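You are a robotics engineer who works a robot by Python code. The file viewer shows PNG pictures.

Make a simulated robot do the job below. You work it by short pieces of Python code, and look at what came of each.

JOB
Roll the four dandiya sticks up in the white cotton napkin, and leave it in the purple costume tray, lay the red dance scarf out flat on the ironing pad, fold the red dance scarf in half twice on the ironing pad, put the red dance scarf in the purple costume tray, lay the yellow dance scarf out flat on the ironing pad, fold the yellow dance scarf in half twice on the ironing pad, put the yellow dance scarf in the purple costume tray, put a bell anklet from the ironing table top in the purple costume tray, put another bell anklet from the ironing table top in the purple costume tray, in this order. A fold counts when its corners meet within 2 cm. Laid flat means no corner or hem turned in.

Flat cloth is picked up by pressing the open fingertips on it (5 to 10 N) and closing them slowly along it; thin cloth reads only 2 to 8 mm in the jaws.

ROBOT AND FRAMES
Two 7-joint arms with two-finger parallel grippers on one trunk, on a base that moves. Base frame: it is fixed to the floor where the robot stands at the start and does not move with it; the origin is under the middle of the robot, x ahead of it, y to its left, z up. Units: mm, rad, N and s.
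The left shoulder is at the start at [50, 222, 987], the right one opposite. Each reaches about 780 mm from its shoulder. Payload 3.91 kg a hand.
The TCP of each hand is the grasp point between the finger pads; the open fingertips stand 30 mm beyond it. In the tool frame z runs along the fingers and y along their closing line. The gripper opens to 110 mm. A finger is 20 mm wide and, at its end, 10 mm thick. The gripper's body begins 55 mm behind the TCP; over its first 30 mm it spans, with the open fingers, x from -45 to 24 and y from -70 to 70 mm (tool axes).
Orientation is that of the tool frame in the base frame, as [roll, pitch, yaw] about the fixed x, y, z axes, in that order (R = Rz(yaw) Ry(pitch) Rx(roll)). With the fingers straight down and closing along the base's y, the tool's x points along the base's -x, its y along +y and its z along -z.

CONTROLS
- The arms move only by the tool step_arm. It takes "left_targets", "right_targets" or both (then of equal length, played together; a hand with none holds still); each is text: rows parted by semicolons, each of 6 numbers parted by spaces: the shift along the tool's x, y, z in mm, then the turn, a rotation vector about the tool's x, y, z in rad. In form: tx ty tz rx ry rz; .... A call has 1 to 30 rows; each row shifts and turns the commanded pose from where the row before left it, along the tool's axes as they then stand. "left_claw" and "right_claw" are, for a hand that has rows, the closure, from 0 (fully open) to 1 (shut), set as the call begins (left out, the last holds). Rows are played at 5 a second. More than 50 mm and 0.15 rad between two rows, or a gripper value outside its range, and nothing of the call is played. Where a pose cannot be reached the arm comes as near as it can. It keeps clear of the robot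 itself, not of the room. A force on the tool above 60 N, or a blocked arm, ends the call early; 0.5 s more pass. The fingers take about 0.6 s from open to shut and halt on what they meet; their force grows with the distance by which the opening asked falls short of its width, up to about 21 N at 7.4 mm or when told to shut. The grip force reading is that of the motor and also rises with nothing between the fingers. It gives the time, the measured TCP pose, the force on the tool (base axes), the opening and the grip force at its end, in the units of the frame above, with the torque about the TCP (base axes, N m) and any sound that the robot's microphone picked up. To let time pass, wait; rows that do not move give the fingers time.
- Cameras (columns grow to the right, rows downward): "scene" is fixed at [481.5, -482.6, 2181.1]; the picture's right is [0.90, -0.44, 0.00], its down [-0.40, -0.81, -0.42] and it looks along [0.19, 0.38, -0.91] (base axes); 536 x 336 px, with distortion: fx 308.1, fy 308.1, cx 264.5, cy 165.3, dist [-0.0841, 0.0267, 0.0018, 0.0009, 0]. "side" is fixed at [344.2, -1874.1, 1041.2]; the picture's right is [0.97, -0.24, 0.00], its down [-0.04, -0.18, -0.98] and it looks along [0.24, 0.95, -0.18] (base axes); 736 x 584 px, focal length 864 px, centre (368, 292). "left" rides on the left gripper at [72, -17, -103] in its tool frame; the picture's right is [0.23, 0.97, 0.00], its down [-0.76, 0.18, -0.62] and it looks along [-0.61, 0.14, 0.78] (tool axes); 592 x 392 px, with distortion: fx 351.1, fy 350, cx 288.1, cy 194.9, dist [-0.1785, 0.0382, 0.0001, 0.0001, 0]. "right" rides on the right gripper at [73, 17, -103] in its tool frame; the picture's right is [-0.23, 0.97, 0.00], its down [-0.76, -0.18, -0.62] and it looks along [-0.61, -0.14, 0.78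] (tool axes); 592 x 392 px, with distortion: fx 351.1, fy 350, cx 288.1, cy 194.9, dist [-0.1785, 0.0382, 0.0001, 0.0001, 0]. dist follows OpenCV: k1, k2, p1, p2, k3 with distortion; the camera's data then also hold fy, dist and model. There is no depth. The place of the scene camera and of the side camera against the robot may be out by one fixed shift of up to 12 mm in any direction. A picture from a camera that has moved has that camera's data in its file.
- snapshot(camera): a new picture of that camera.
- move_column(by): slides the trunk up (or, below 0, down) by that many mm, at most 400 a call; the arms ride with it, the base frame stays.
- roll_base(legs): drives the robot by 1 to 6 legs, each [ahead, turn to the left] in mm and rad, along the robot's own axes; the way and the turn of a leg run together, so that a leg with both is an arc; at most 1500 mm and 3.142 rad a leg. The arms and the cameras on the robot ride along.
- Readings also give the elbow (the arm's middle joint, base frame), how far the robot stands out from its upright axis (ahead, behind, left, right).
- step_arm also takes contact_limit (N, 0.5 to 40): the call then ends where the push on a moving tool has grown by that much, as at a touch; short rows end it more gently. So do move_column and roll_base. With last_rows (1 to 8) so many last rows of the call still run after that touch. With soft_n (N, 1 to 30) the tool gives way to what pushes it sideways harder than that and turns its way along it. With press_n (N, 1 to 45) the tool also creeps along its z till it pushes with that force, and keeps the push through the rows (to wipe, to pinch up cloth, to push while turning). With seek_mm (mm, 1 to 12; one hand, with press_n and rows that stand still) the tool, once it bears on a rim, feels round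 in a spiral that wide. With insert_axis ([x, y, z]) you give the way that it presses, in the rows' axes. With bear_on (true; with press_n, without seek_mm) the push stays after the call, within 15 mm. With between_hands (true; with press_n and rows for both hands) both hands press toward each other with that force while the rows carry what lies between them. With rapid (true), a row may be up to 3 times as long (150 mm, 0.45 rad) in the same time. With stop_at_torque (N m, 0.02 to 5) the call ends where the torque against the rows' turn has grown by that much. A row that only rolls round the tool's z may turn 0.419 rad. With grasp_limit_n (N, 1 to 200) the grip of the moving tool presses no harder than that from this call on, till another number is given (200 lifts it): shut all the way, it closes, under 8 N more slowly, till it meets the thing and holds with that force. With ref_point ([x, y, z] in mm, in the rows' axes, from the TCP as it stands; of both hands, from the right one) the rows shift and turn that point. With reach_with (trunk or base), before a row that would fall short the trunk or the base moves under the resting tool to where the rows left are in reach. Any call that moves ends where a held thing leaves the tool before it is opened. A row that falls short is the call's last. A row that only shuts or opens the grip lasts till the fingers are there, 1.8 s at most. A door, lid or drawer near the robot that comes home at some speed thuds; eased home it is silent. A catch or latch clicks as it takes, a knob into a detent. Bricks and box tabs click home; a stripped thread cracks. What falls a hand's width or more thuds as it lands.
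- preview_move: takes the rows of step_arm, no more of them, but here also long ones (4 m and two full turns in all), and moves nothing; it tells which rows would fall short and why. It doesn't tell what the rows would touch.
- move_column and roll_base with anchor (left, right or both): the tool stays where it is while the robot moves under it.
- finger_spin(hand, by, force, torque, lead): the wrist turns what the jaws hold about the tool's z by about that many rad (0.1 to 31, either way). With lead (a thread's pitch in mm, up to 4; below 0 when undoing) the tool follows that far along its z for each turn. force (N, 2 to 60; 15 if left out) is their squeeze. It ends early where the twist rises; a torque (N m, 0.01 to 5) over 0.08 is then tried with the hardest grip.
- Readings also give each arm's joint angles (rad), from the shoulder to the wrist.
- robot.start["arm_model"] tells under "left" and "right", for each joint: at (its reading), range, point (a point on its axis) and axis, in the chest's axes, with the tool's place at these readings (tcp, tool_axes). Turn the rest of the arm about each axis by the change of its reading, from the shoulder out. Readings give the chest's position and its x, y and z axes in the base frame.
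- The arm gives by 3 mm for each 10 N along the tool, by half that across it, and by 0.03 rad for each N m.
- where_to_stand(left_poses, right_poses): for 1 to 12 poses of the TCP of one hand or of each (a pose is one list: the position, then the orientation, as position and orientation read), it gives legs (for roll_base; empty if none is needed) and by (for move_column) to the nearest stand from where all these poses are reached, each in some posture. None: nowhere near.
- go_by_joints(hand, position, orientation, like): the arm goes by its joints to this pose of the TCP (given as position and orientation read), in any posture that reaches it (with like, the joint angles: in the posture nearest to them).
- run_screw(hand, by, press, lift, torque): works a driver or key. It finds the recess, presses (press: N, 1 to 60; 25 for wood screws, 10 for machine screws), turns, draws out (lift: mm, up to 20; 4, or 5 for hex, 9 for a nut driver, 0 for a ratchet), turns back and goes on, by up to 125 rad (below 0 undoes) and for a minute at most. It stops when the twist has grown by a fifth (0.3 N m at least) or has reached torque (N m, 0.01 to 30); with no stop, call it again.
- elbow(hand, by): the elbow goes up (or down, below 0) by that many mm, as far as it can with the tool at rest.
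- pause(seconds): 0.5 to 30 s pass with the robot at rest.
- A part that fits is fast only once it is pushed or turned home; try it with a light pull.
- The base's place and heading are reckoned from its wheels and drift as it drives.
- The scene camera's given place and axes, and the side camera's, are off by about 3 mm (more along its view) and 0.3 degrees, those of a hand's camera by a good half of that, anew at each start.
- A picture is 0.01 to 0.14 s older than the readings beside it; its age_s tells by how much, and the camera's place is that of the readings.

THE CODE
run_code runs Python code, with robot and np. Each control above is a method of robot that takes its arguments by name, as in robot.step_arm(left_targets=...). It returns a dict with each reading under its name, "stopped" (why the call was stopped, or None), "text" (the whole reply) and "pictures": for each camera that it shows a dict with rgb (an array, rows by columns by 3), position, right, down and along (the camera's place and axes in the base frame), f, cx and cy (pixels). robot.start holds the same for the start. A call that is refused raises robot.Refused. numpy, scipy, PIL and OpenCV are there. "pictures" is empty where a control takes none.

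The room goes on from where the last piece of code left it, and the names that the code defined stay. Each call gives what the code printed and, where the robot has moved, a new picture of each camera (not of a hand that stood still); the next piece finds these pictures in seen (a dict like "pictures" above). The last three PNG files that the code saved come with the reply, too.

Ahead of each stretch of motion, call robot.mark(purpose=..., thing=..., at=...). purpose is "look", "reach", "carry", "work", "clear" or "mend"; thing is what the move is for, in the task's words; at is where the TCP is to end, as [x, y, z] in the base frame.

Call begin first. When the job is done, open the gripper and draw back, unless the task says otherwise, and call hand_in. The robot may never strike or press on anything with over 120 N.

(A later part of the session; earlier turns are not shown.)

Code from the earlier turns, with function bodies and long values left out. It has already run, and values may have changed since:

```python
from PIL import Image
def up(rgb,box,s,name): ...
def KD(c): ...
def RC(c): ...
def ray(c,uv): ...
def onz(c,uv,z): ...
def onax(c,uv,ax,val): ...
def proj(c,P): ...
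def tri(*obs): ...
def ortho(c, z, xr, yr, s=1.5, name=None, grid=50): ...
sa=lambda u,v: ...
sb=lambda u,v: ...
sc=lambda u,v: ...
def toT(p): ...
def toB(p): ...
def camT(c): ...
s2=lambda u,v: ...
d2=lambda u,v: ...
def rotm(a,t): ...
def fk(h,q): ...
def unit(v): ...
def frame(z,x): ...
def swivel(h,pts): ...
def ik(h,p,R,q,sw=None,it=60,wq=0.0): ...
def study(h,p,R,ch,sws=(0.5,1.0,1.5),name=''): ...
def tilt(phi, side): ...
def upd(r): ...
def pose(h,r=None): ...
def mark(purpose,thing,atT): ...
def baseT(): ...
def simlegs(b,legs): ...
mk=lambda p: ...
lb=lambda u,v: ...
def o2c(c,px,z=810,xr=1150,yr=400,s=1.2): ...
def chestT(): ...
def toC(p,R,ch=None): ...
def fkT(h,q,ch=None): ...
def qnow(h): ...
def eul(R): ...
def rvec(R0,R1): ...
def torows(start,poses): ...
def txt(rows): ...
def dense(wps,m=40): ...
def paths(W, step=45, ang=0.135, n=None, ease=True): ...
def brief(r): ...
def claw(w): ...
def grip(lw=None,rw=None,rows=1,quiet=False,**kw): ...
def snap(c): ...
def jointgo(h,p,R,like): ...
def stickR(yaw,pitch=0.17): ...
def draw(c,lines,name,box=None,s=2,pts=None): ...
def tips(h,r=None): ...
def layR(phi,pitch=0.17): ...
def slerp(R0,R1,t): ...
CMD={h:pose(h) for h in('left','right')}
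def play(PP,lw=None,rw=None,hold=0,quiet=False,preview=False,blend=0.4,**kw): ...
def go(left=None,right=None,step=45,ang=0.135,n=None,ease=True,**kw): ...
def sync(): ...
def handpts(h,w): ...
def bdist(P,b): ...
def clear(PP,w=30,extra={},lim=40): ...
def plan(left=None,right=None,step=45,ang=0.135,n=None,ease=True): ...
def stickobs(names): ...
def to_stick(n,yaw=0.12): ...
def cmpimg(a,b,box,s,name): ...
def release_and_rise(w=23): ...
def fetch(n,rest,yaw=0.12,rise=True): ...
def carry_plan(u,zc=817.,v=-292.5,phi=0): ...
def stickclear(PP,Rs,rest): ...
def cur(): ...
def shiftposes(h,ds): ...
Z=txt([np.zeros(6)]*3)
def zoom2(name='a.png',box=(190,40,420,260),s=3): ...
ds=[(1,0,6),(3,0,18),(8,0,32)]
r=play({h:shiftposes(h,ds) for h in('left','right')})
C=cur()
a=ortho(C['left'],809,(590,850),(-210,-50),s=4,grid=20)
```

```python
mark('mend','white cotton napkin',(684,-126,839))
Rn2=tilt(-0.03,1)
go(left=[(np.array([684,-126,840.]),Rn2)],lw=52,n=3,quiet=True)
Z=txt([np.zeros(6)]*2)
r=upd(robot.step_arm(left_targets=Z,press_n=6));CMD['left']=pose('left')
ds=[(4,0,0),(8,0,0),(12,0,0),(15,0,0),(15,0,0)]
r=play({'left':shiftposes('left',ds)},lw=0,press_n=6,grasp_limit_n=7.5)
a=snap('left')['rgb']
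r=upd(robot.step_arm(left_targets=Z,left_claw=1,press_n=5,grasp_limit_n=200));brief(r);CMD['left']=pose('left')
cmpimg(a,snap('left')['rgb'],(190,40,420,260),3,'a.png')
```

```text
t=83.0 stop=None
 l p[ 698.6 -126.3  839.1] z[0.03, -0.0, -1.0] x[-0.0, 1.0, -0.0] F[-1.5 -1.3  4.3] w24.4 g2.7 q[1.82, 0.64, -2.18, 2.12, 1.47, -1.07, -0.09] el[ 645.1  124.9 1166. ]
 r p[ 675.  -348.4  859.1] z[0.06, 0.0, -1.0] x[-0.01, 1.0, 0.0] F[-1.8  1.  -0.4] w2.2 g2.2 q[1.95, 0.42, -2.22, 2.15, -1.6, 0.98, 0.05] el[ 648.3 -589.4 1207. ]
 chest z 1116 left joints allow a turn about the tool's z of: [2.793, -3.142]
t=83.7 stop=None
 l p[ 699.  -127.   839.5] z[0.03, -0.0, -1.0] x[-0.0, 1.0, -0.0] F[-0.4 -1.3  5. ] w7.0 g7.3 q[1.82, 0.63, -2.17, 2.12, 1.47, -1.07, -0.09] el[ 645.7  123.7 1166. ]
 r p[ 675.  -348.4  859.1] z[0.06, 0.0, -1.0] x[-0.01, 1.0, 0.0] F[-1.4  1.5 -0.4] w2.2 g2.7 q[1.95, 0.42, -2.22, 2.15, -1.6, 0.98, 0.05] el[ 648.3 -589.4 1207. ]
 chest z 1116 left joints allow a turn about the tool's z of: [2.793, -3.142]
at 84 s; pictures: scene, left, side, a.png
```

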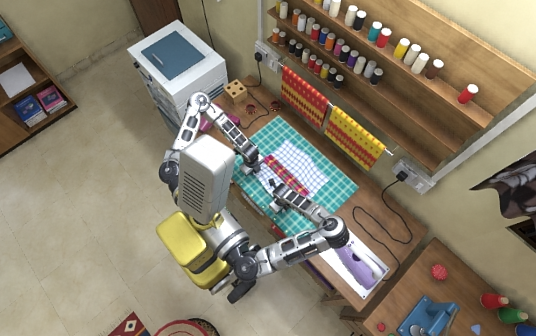

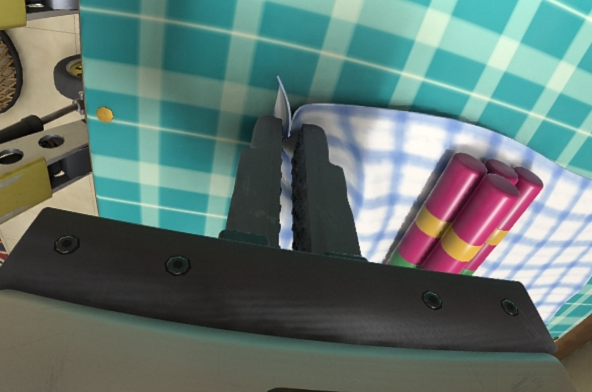

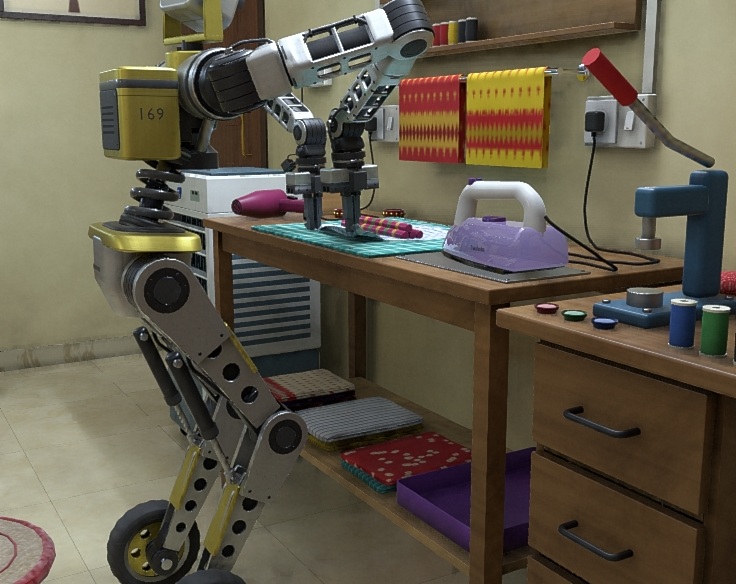

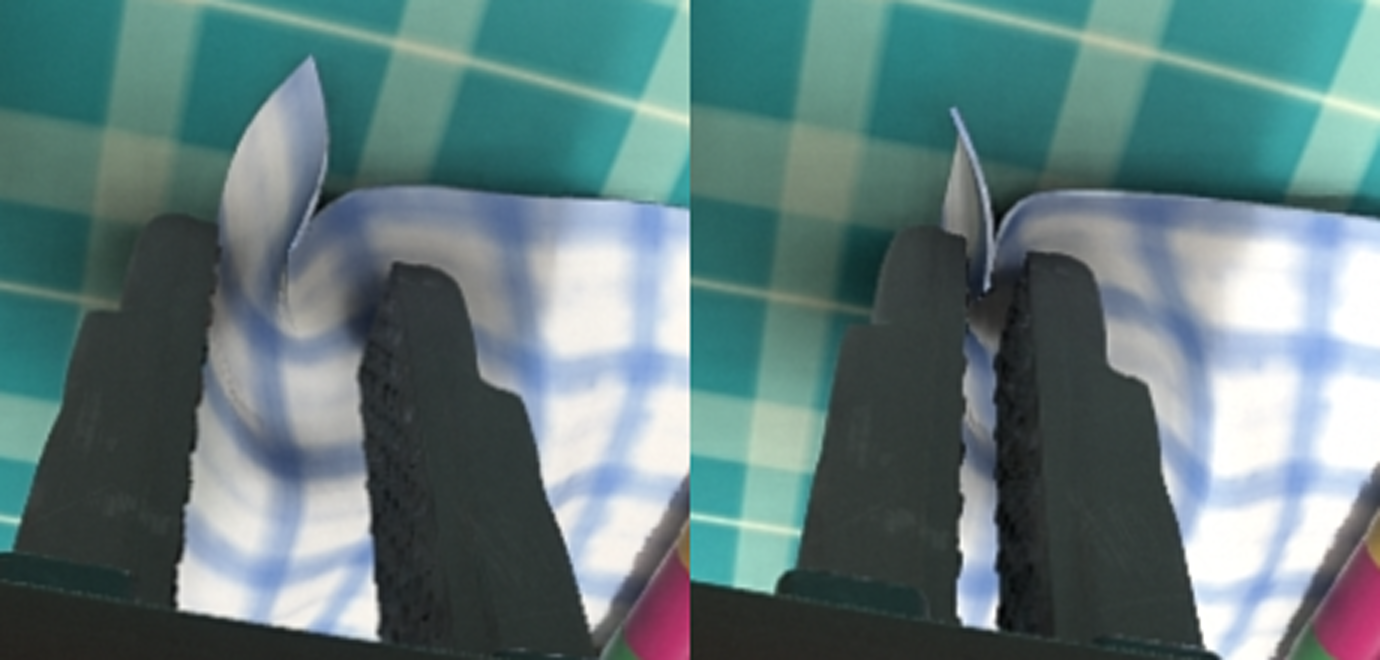

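```python
def tp(u,v,z,phi,side=1):   # pose from fingertip-centre point
    R=tilt(phi,side);return (np.array([u,v,z],float)-R[:,2]*30,R)
mark('work','white cotton napkin',tp(824,-127,850,0.35)[0])
WL=[tp(712,-127,836,0),tp(731,-127,864,0.05),tp(759,-128,881,0.1),tp(785,-129,882,0.18),tp(810,-130,866,0.28),tp(824,-130,850,0.35)]
WR=[tp(688,-349,848,0),tp(712,-350,883,0.05),tp(750,-351,905,0.1),tp(788,-352,905,0.18),tp(828,-353,875,0.28),tp(846,-354,838,0.35)]
PP=plan(left=WL,right=WR,step=20);clear(PP,5);r=play(PP,preview=True)
if 'every row' in r['text']:
    play(PP)
    up(snap('side')['rgb'],(300,170,480,260),7,'b.png')
```

```text
left 14 rows, near: {'table': (14, 0)}
right 14 rows, near: {'table': (30, 13)}
hands apart 78.0
14 rows: every row is in reach
t=86.9 stop=None
 l p[ 834.3 -129.8  876. ] z[-0.35, 0.0, -0.94] x[0.0, 1.0, 0.0] F[-1.1 -1.7  1.6] w1.8 g20.8 q[1.66, 0.35, -1.98, 1.13, 2.05, -1.54, -0.86] el[ 684.8   44.3 1135. ]
 r p[ 855.5 -353.6  866.5] z[-0.35, 0.0, -0.94] x[-0.0, 1.0, 0.0] F[-2.3  1.5 -0.5] w2.2 g3.2 q[1.61, 0.11, -2.02, 0.82, -1.03, 1.57, -0.98] el[ 684.2 -499.9 1120. ]
 chest z 1116 left joints allow a turn about the tool's z of: [2.094, -4.014] | right joints allow a turn about the tool's z of: [4.014, -2.094]
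at 87 s; pictures: scene, right, left, side, b.png
```

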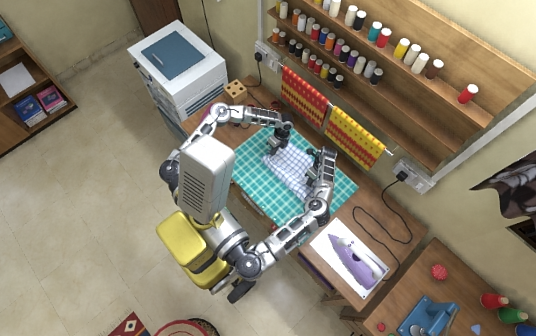

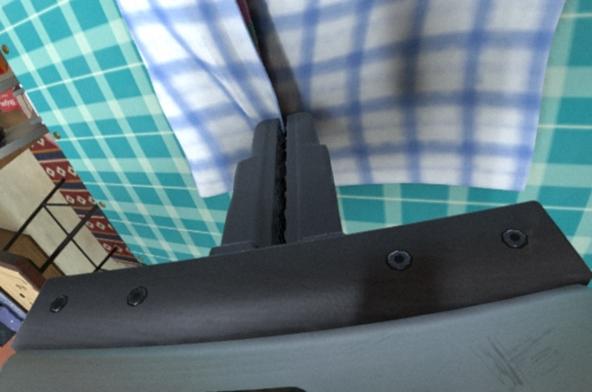

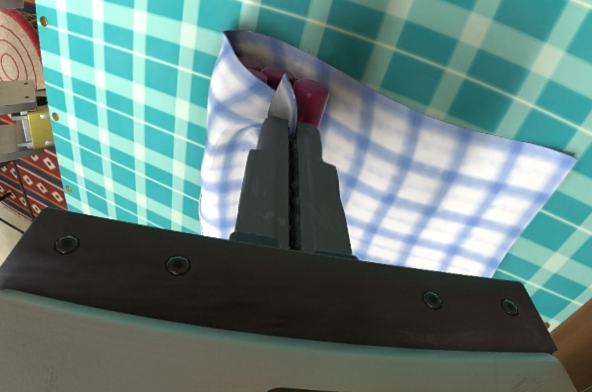

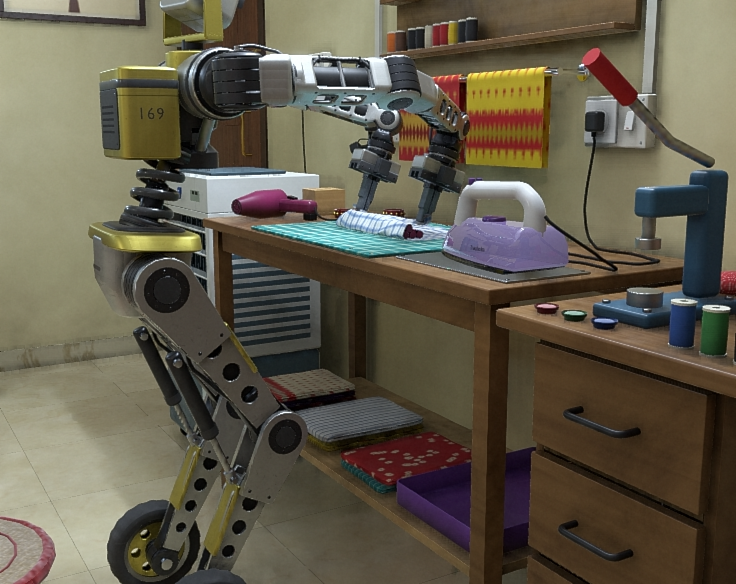

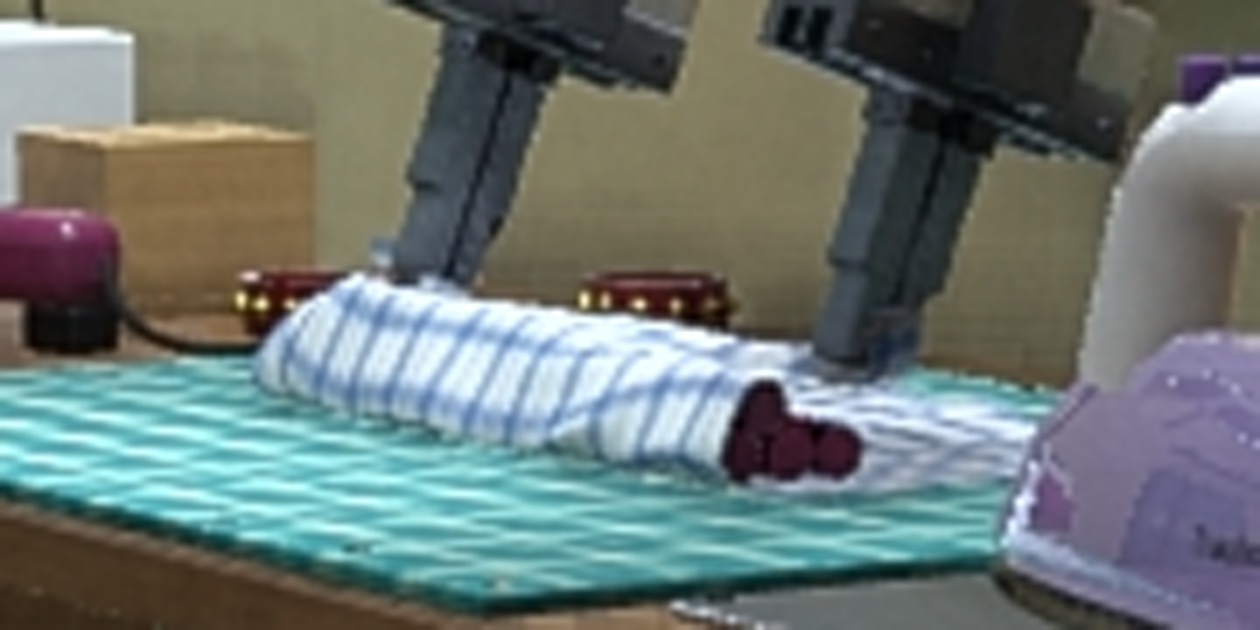

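```python
mark('clear','white cotton napkin',tp(848,-130,872,0.25)[0])
go(left=[tp(832,-130,850,0.35),tp(842,-130,858,0.33),tp(846,-135,878,0.25)],lw=45,n=5)
zoom2(box=(150,0,450,260),s=2.3)
up(snap('side')['rgb'],(300,170,480,260),7,'b.png')
```

```text
t=88.3 stop=None
 l p[ 854.3 -134.7  905.1] z[-0.25, 0.0, -0.97] x[0.0, 1.0, 0.0] F[-0.7 -1.  -1.2] w44.6 g0.0 q[1.74, 0.34, -1.99, 1.14, 2.04, -1.5, -0.85] el[ 683.    41.7 1155. ]
 r p[ 855.8 -354.1  866.4] z[-0.34, -0.0, -0.94] x[-0.0, 1.0, 0.0] F[-1.8  1.5 -1.1] w2.2 g3.0 q[1.61, 0.11, -2.02, 0.82, -1.03, 1.57, -0.98] el[ 683.9 -500.9 1120. ]
 chest z 1115 left joints allow a turn about the tool's z of: [2.094, -4.014]
at 89 s; pictures: scene, left, side, a.png, b.png
```

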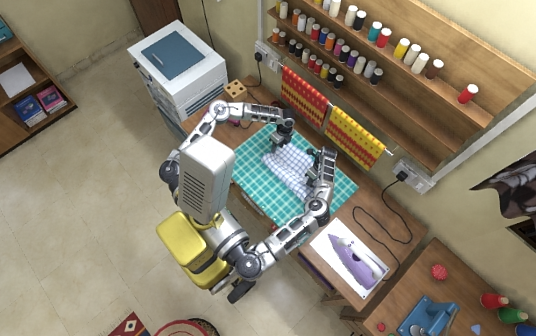

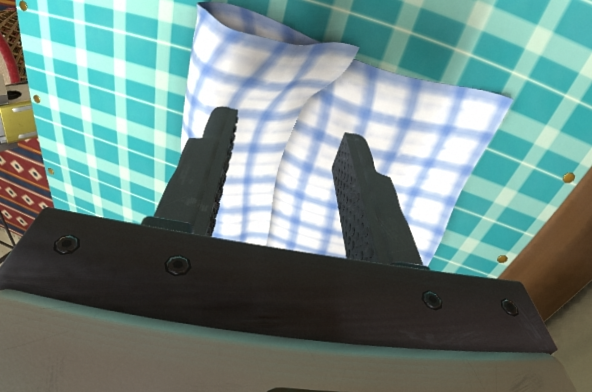

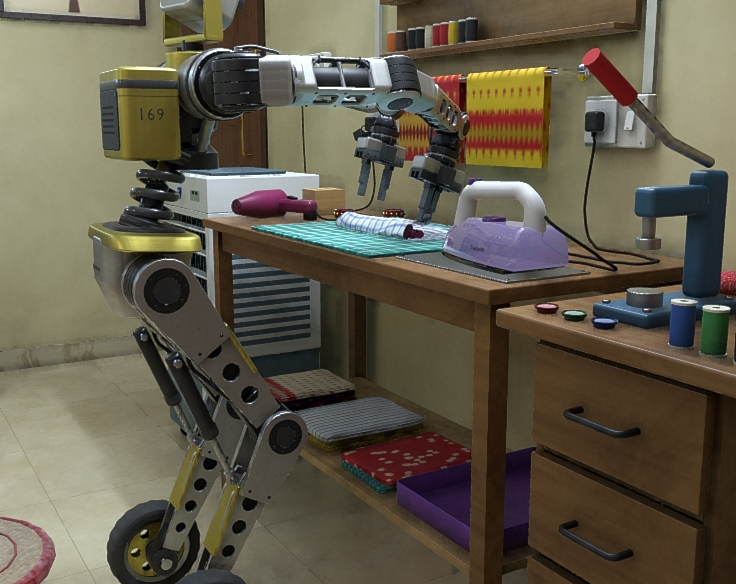

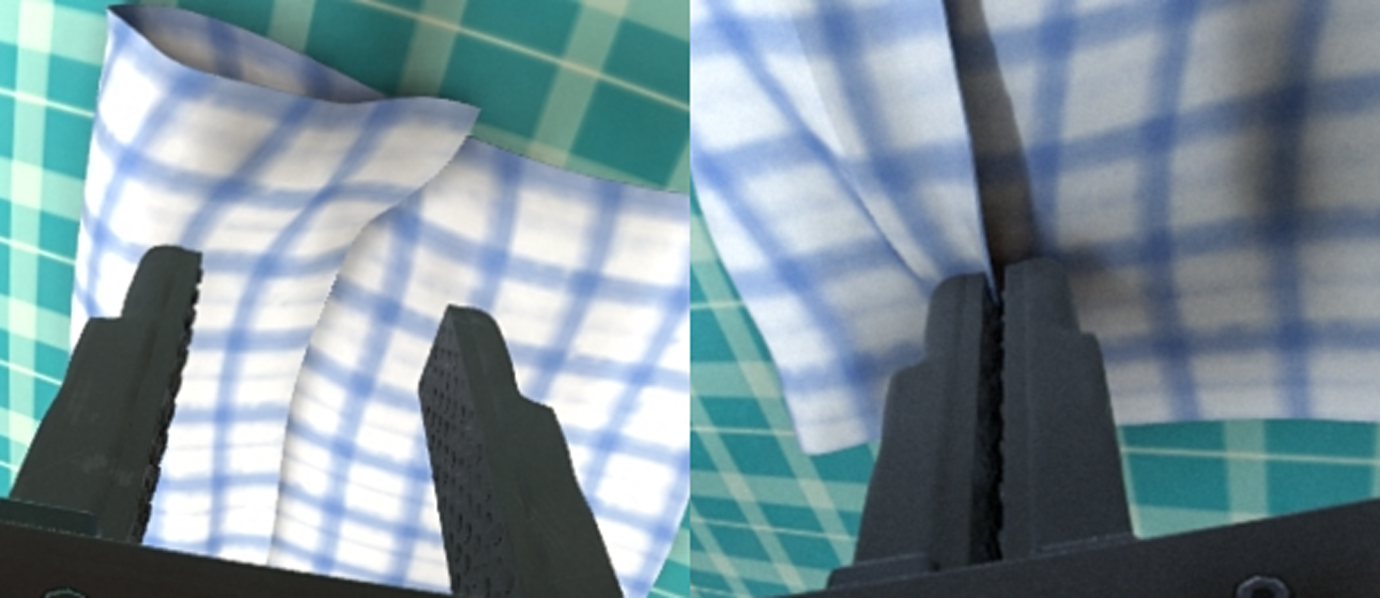

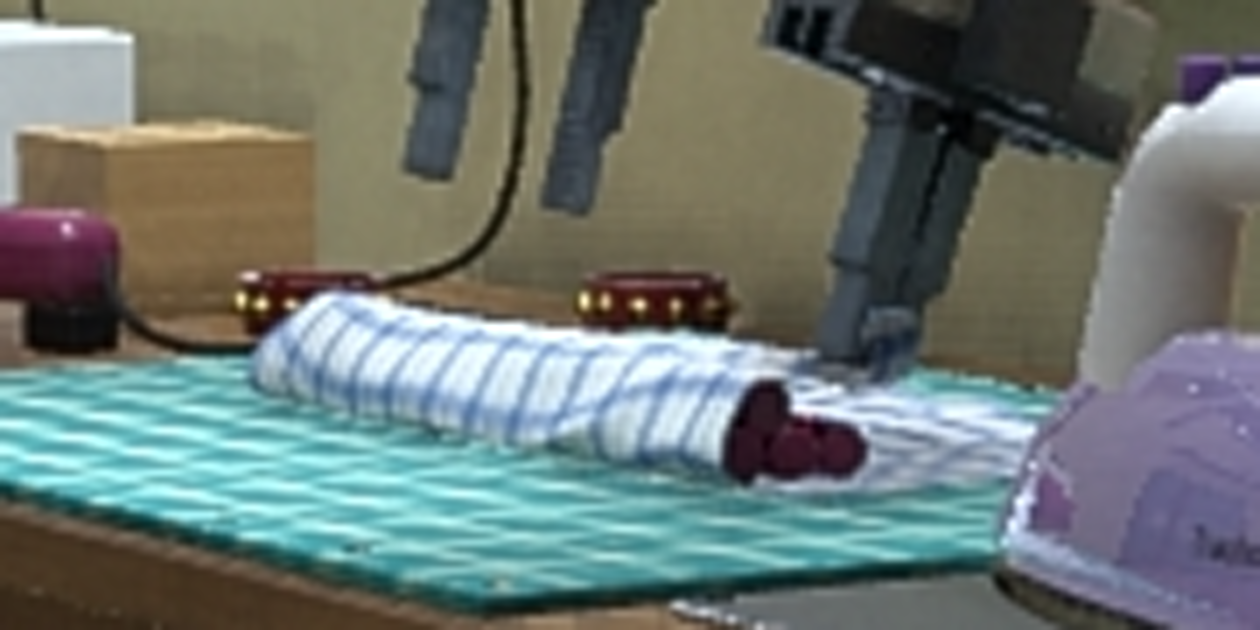

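```python
C=cur();Rr=snap('right')
a=ortho(C['left'],820,(730,980),(-260,-70),s=3.5,grid=20);b=ortho(Rr,820,(730,980),(-430,-240),s=3.5,grid=20)
Image.fromarray(np.hstack([a,b])).save('a.png')
ortho(C['scene'],820,(650,1020),(-480,-20),s=2.2,name='b.png');
```

```text
at 89 s; pictures: a.png, b.png
```

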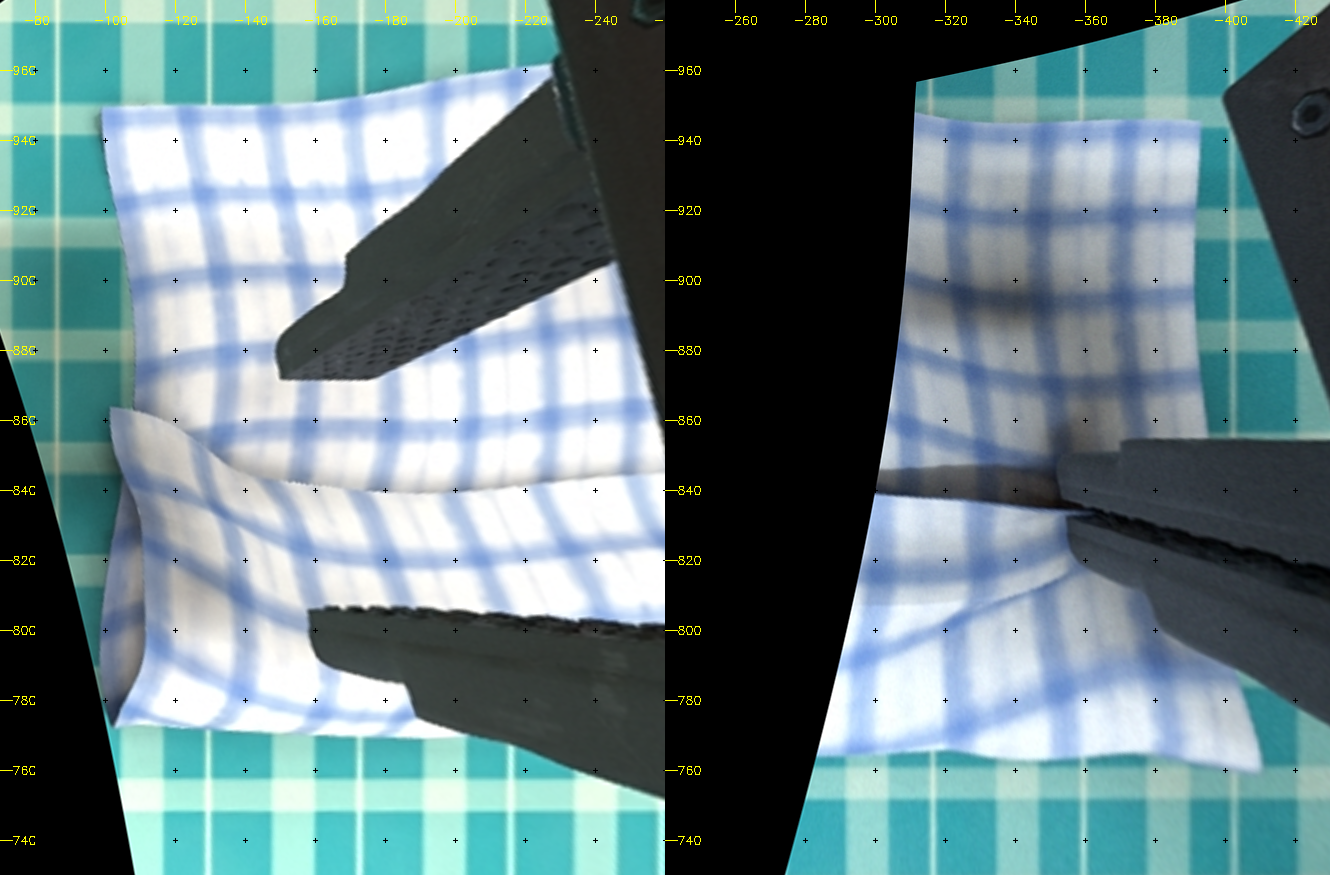

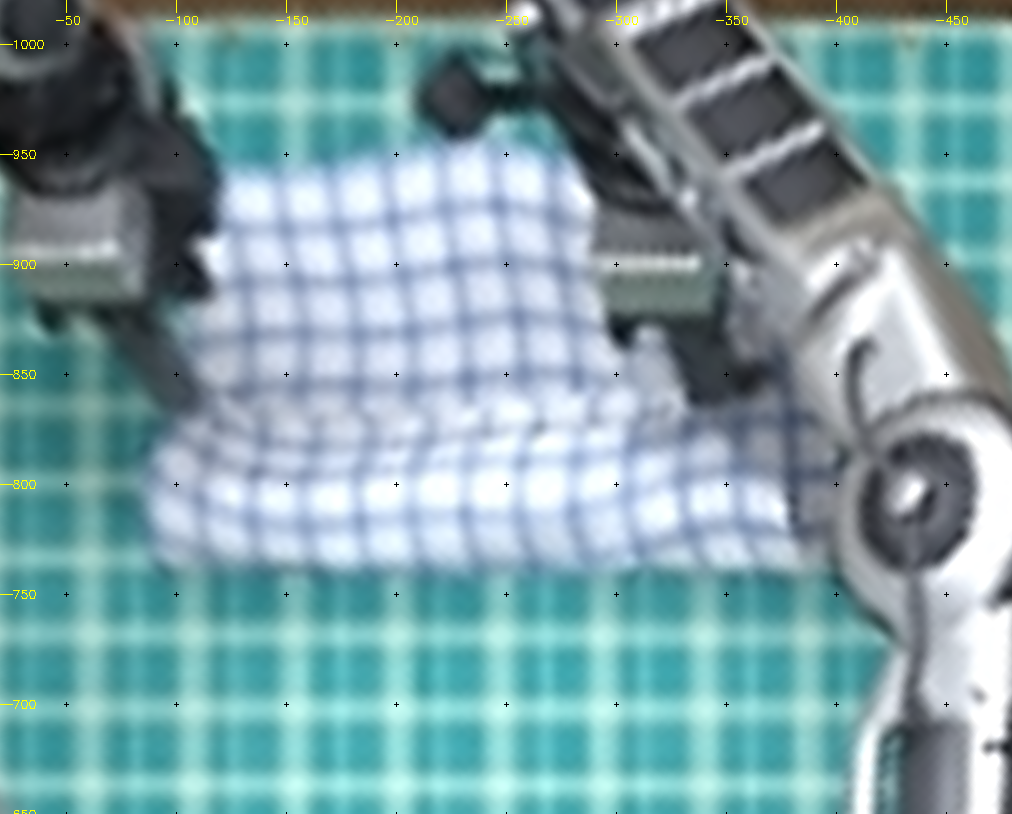

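```python
mark('clear','white cotton napkin',tp(858,-350,872,0.25)[0])
go(right=[tp(852,-354,842,0.35),tp(860,-354,852,0.33),tp(858,-350,872,0.25)],rw=45,n=4,quiet=True)
mark('reach','napkin with the sticks',tp(808,-160,862,0)[0])
PP=plan(left=[tp(808,-160,866,0)],right=[tp(808,-340,866,0)],step=25);clear(PP,86)
play(PP,lw=86,rw=86)
C=cur() if False else {k:snap(k) for k in('left','right','side')}
a=ortho(C['left'],820,(730,980),(-260,-70),s=3.5,grid=20);b=ortho(C['right'],820,(730,980),(-430,-240),s=3.5,grid=20)
Image.fromarray(np.hstack([a,b])).save('a.png')
up(C['side']['rgb'],(300,170,480,260),7,'b.png')
```

```text
left 4 rows, near: {}
right 4 rows, near: {}
hands apart 39.0
t=91.0 stop=None
 l p[ 807.5 -159.6  895.3] z[-0.0, -0.0, -1.0] x[0.0, 1.0, -0.0] F[ 1.8 -0.  -0.1] w86.2 g0.1 q[1.85, 0.45, -2.05, 1.63, 1.82, -1.21, -0.48] el[ 667.4   73.5 1183. ]
 r p[ 807.8 -339.9  896.1] z[0.0, -0.0, -1.0] x[0.0, 1.0, -0.0] F[-1.6  0.4 -1.4] w85.4 g0.0 q[1.89, 0.33, -2.11, 1.57, -1.24, 1.15, -0.5] el[ 661.3 -563.  1196. ]
 chest z 1117 left joints allow a turn about the tool's z of: [2.443, -3.665] | right joints allow a turn about the tool's z of: [3.665, -2.443]
at 91 s; pictures: scene, right, left, side, a.png, b.png
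```

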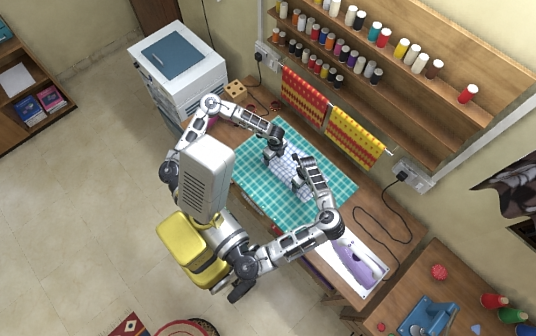

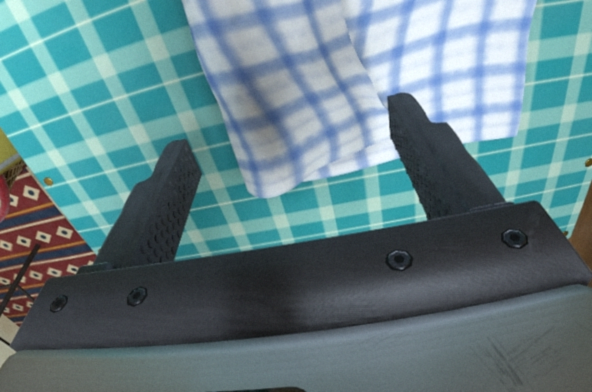

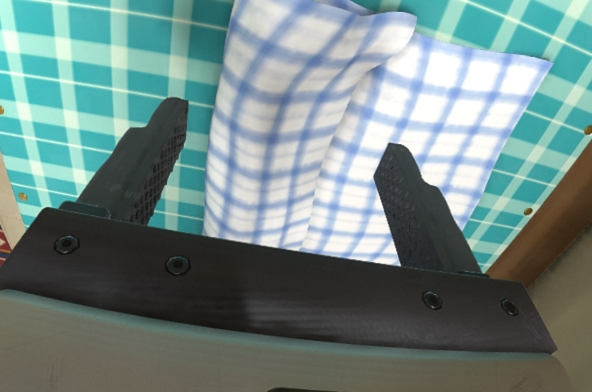

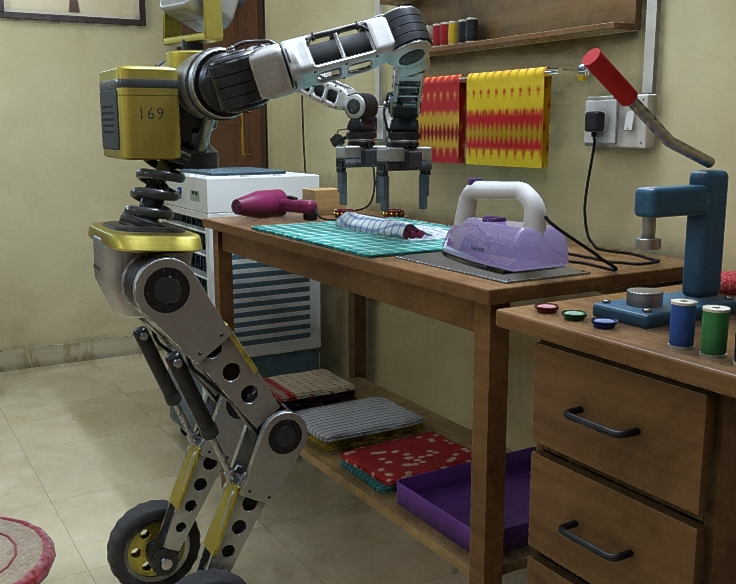

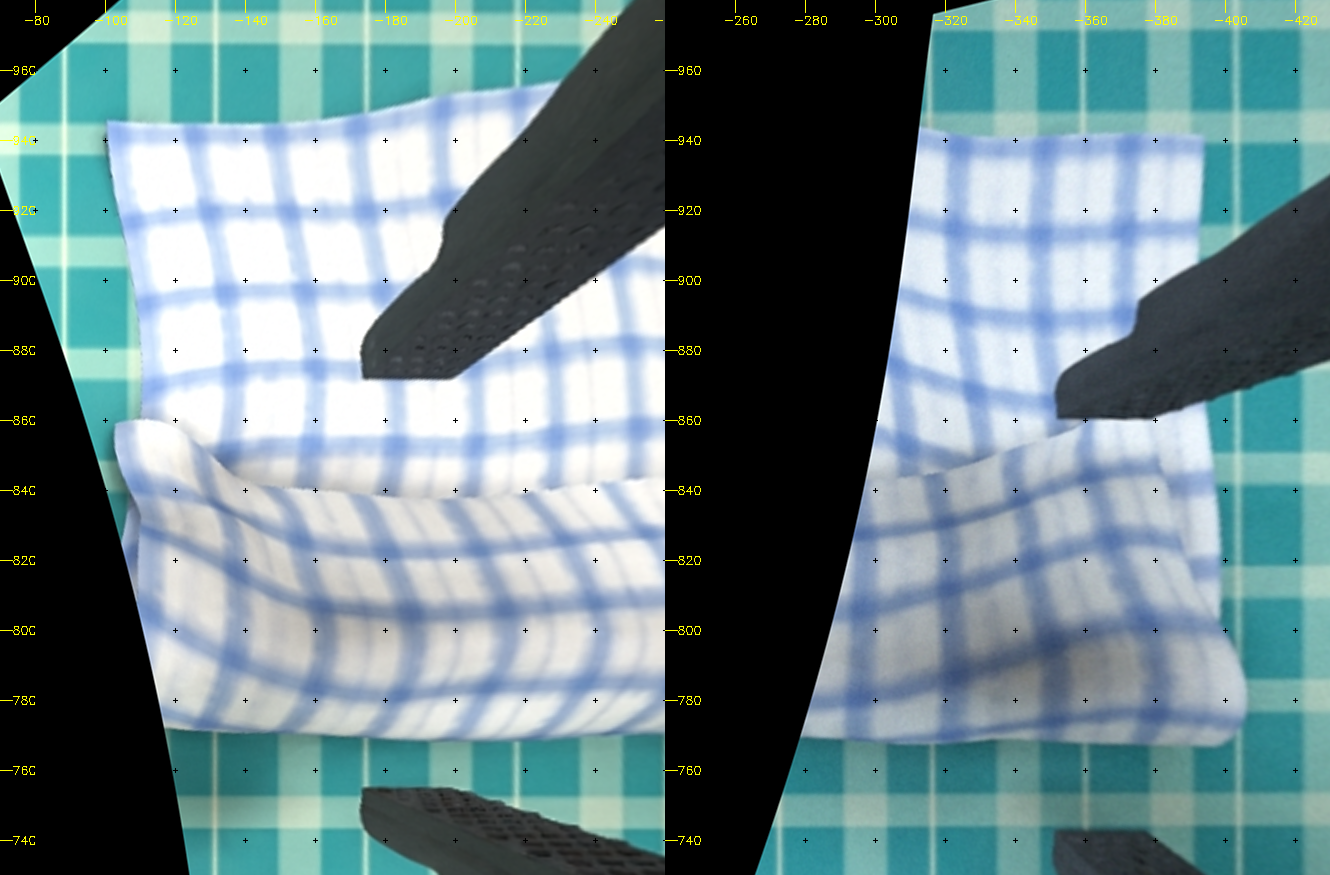

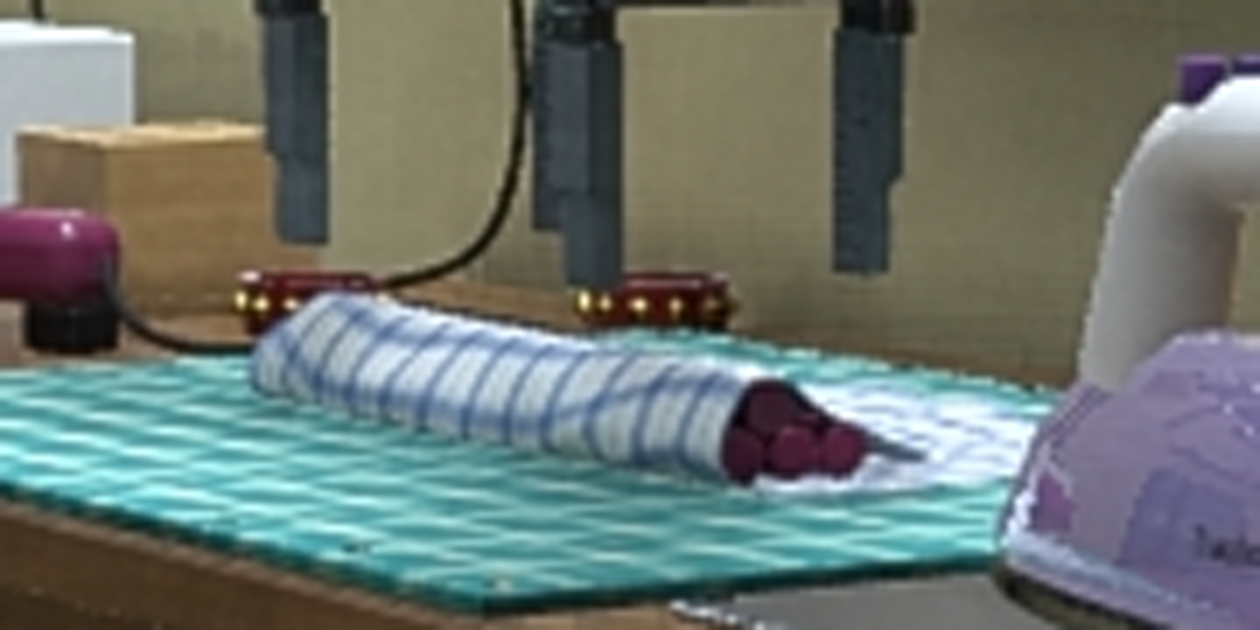

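```python
go(left=[tp(808,-160,813.5,0)],right=[tp(811,-340,813.5,0)],lw=86,rw=92,step=22,quiet=True)
mark('work','napkin with the sticks',tp(792,-160,813.5,0)[0])
r=go(left=[tp(798,-160,813.5,0)],right=[tp(798,-340,813.5,0)],n=7,lw=54,rw=54,grasp_limit_n=7.5,hold=2)
def look(box=(170,0,430,260),s=2.6,sbox=(300,170,480,260)):
    global C
    C={k:snap(k) for k in('left','right','side')}
    cmpimg(C['left']['rgb'],C['right']['rgb'],box,s,'a.png');up(C['side']['rgb'],sbox,7,'b.png')
look()
```

```text
t=94.6 stop=None
 l p[ 797.5 -160.   843.4] z[0.0, 0.01, -1.0] x[-0.0, 1.0, 0.0] F[ 1.  -0.3  0.5] w55.2 g2.6 q[1.77, 0.43, -2.11, 1.65, 1.73, -1.11, -0.41] el[ 674.2   68.3 1159. ]
 r p[ 798.1 -340.4  843.3] z[0.0, -0.0, -1.0] x[0.0, 1.0, -0.0] F[-1.  -0.  -0.9] w59.6 g0.5 q[1.8, 0.31, -2.16, 1.58, -1.33, 1.07, -0.45] el[ 668.8 -559.  1169. ]
 chest z 1116 left joints allow a turn about the tool's z of: [2.443, -3.491] | right joints allow a turn about the tool's z of: [3.665, -2.443]
at 95 s; pictures: scene, right, left, side, a.png, b.png
```

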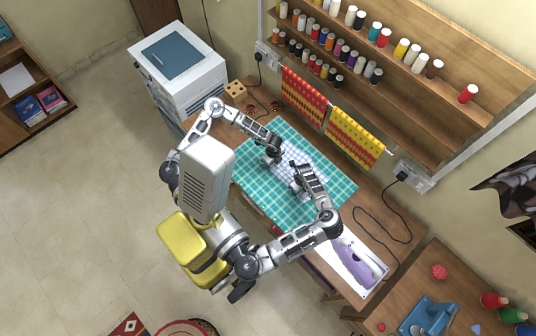

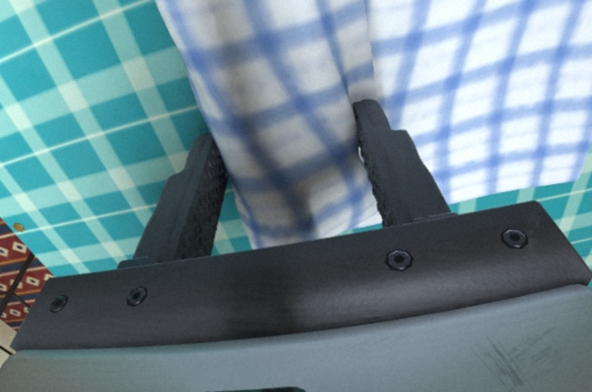

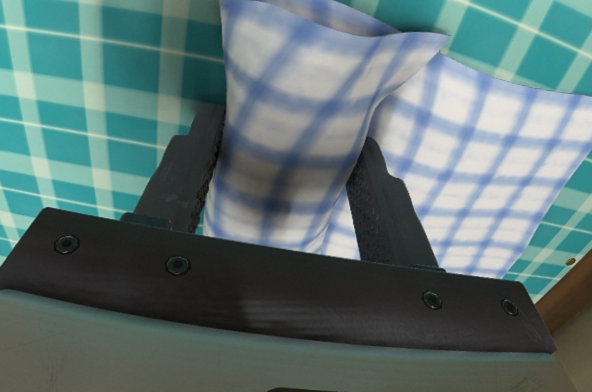

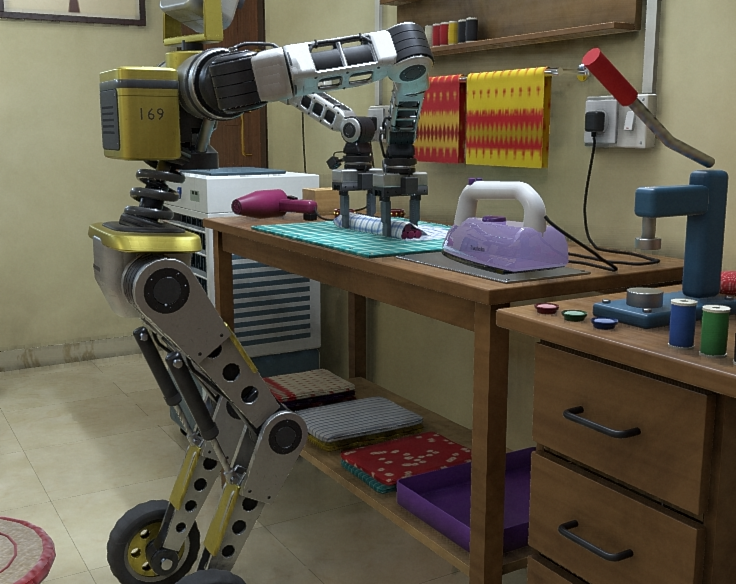

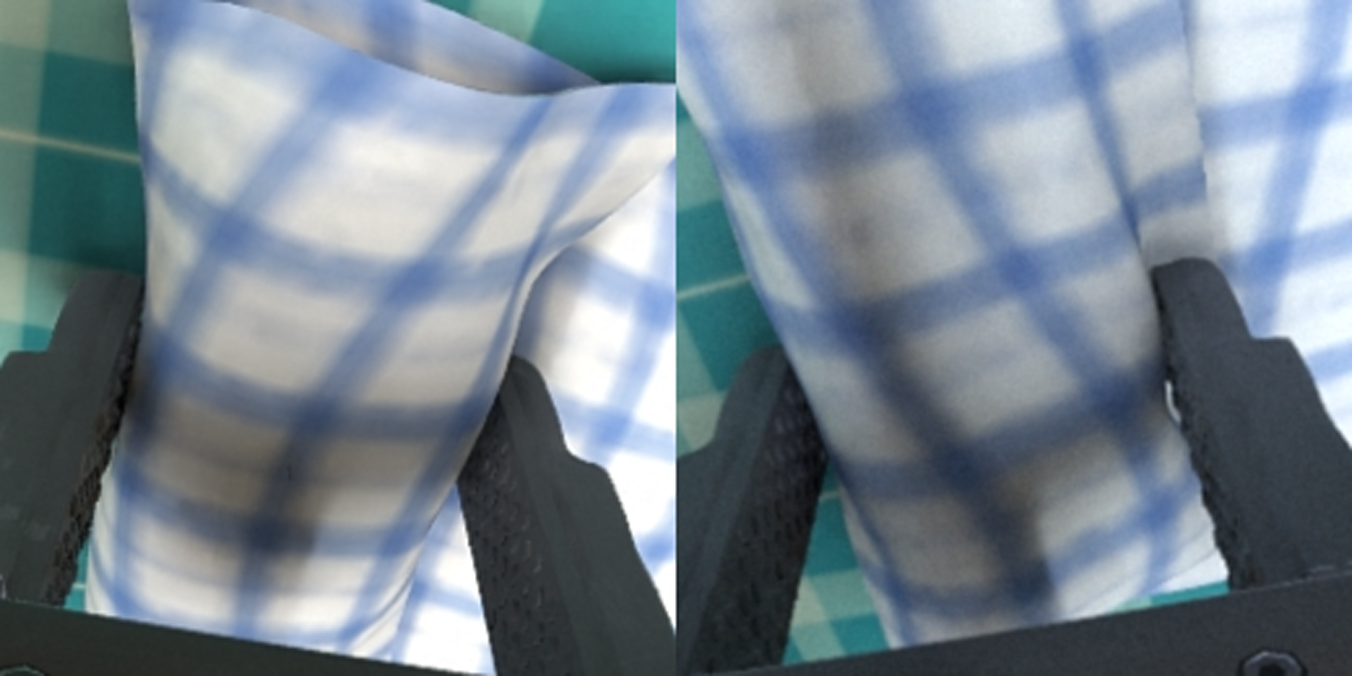

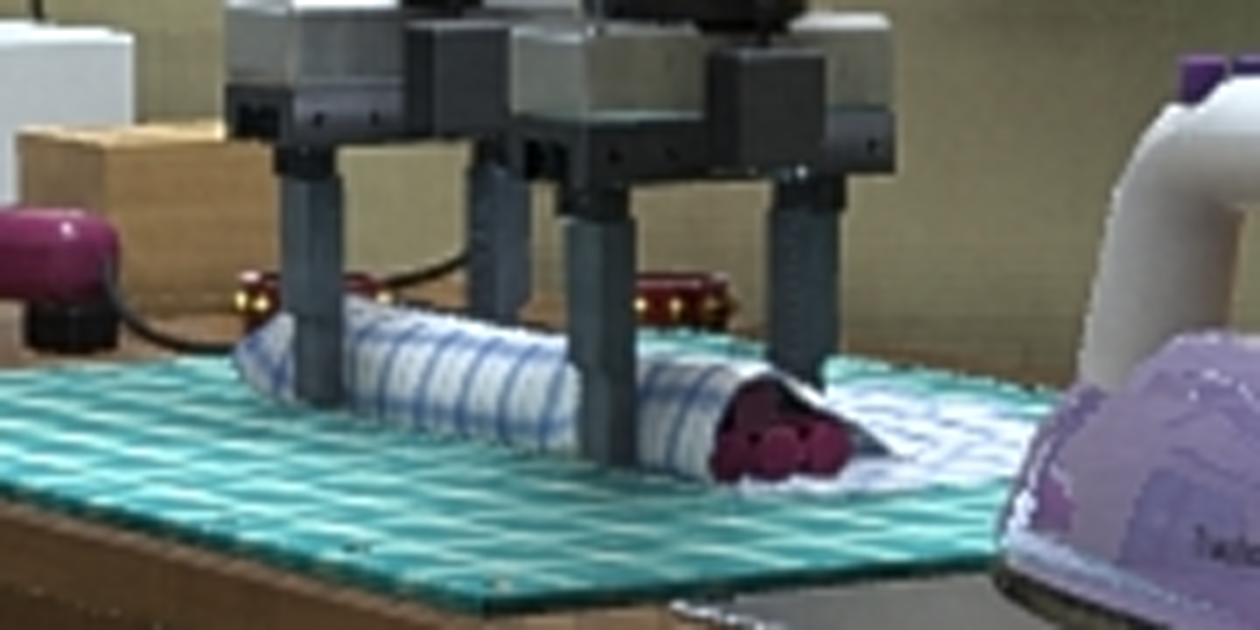

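```python
r=go(left=[tp(793,-160,812.5,0)],right=[tp(793,-340,812.5,0)],n=5,lw=36,rw=36,grasp_limit_n=7.8,hold=3)
look()
```

```text
t=96.5 stop=None
 l p[ 792.9 -159.6  842.5] z[-0.0, 0.0, -1.0] x[0.0, 1.0, 0.0] F[ 3.  -0.5  2.4] w55.2 g6.3 q[1.76, 0.44, -2.11, 1.66, 1.72, -1.1, -0.41] el[ 673.8   70.5 1159. ]
 r p[ 793.4 -340.2  842.4] z[-0.0, -0.0, -1.0] x[-0.01, 1.0, -0.0] F[-0.  -0.8  0.2] w55.2 g6.1 q[1.81, 0.3, -2.18, 1.6, -1.32, 1.04, -0.45] el[ 668.1 -557.7 1174. ]
 chest z 1116 left joints allow a turn about the tool's z of: [2.618, -3.491] | right joints allow a turn about the tool's z of: [3.665, -2.443]
at 97 s; pictures: scene, right, left, side, a.png, b.png
```

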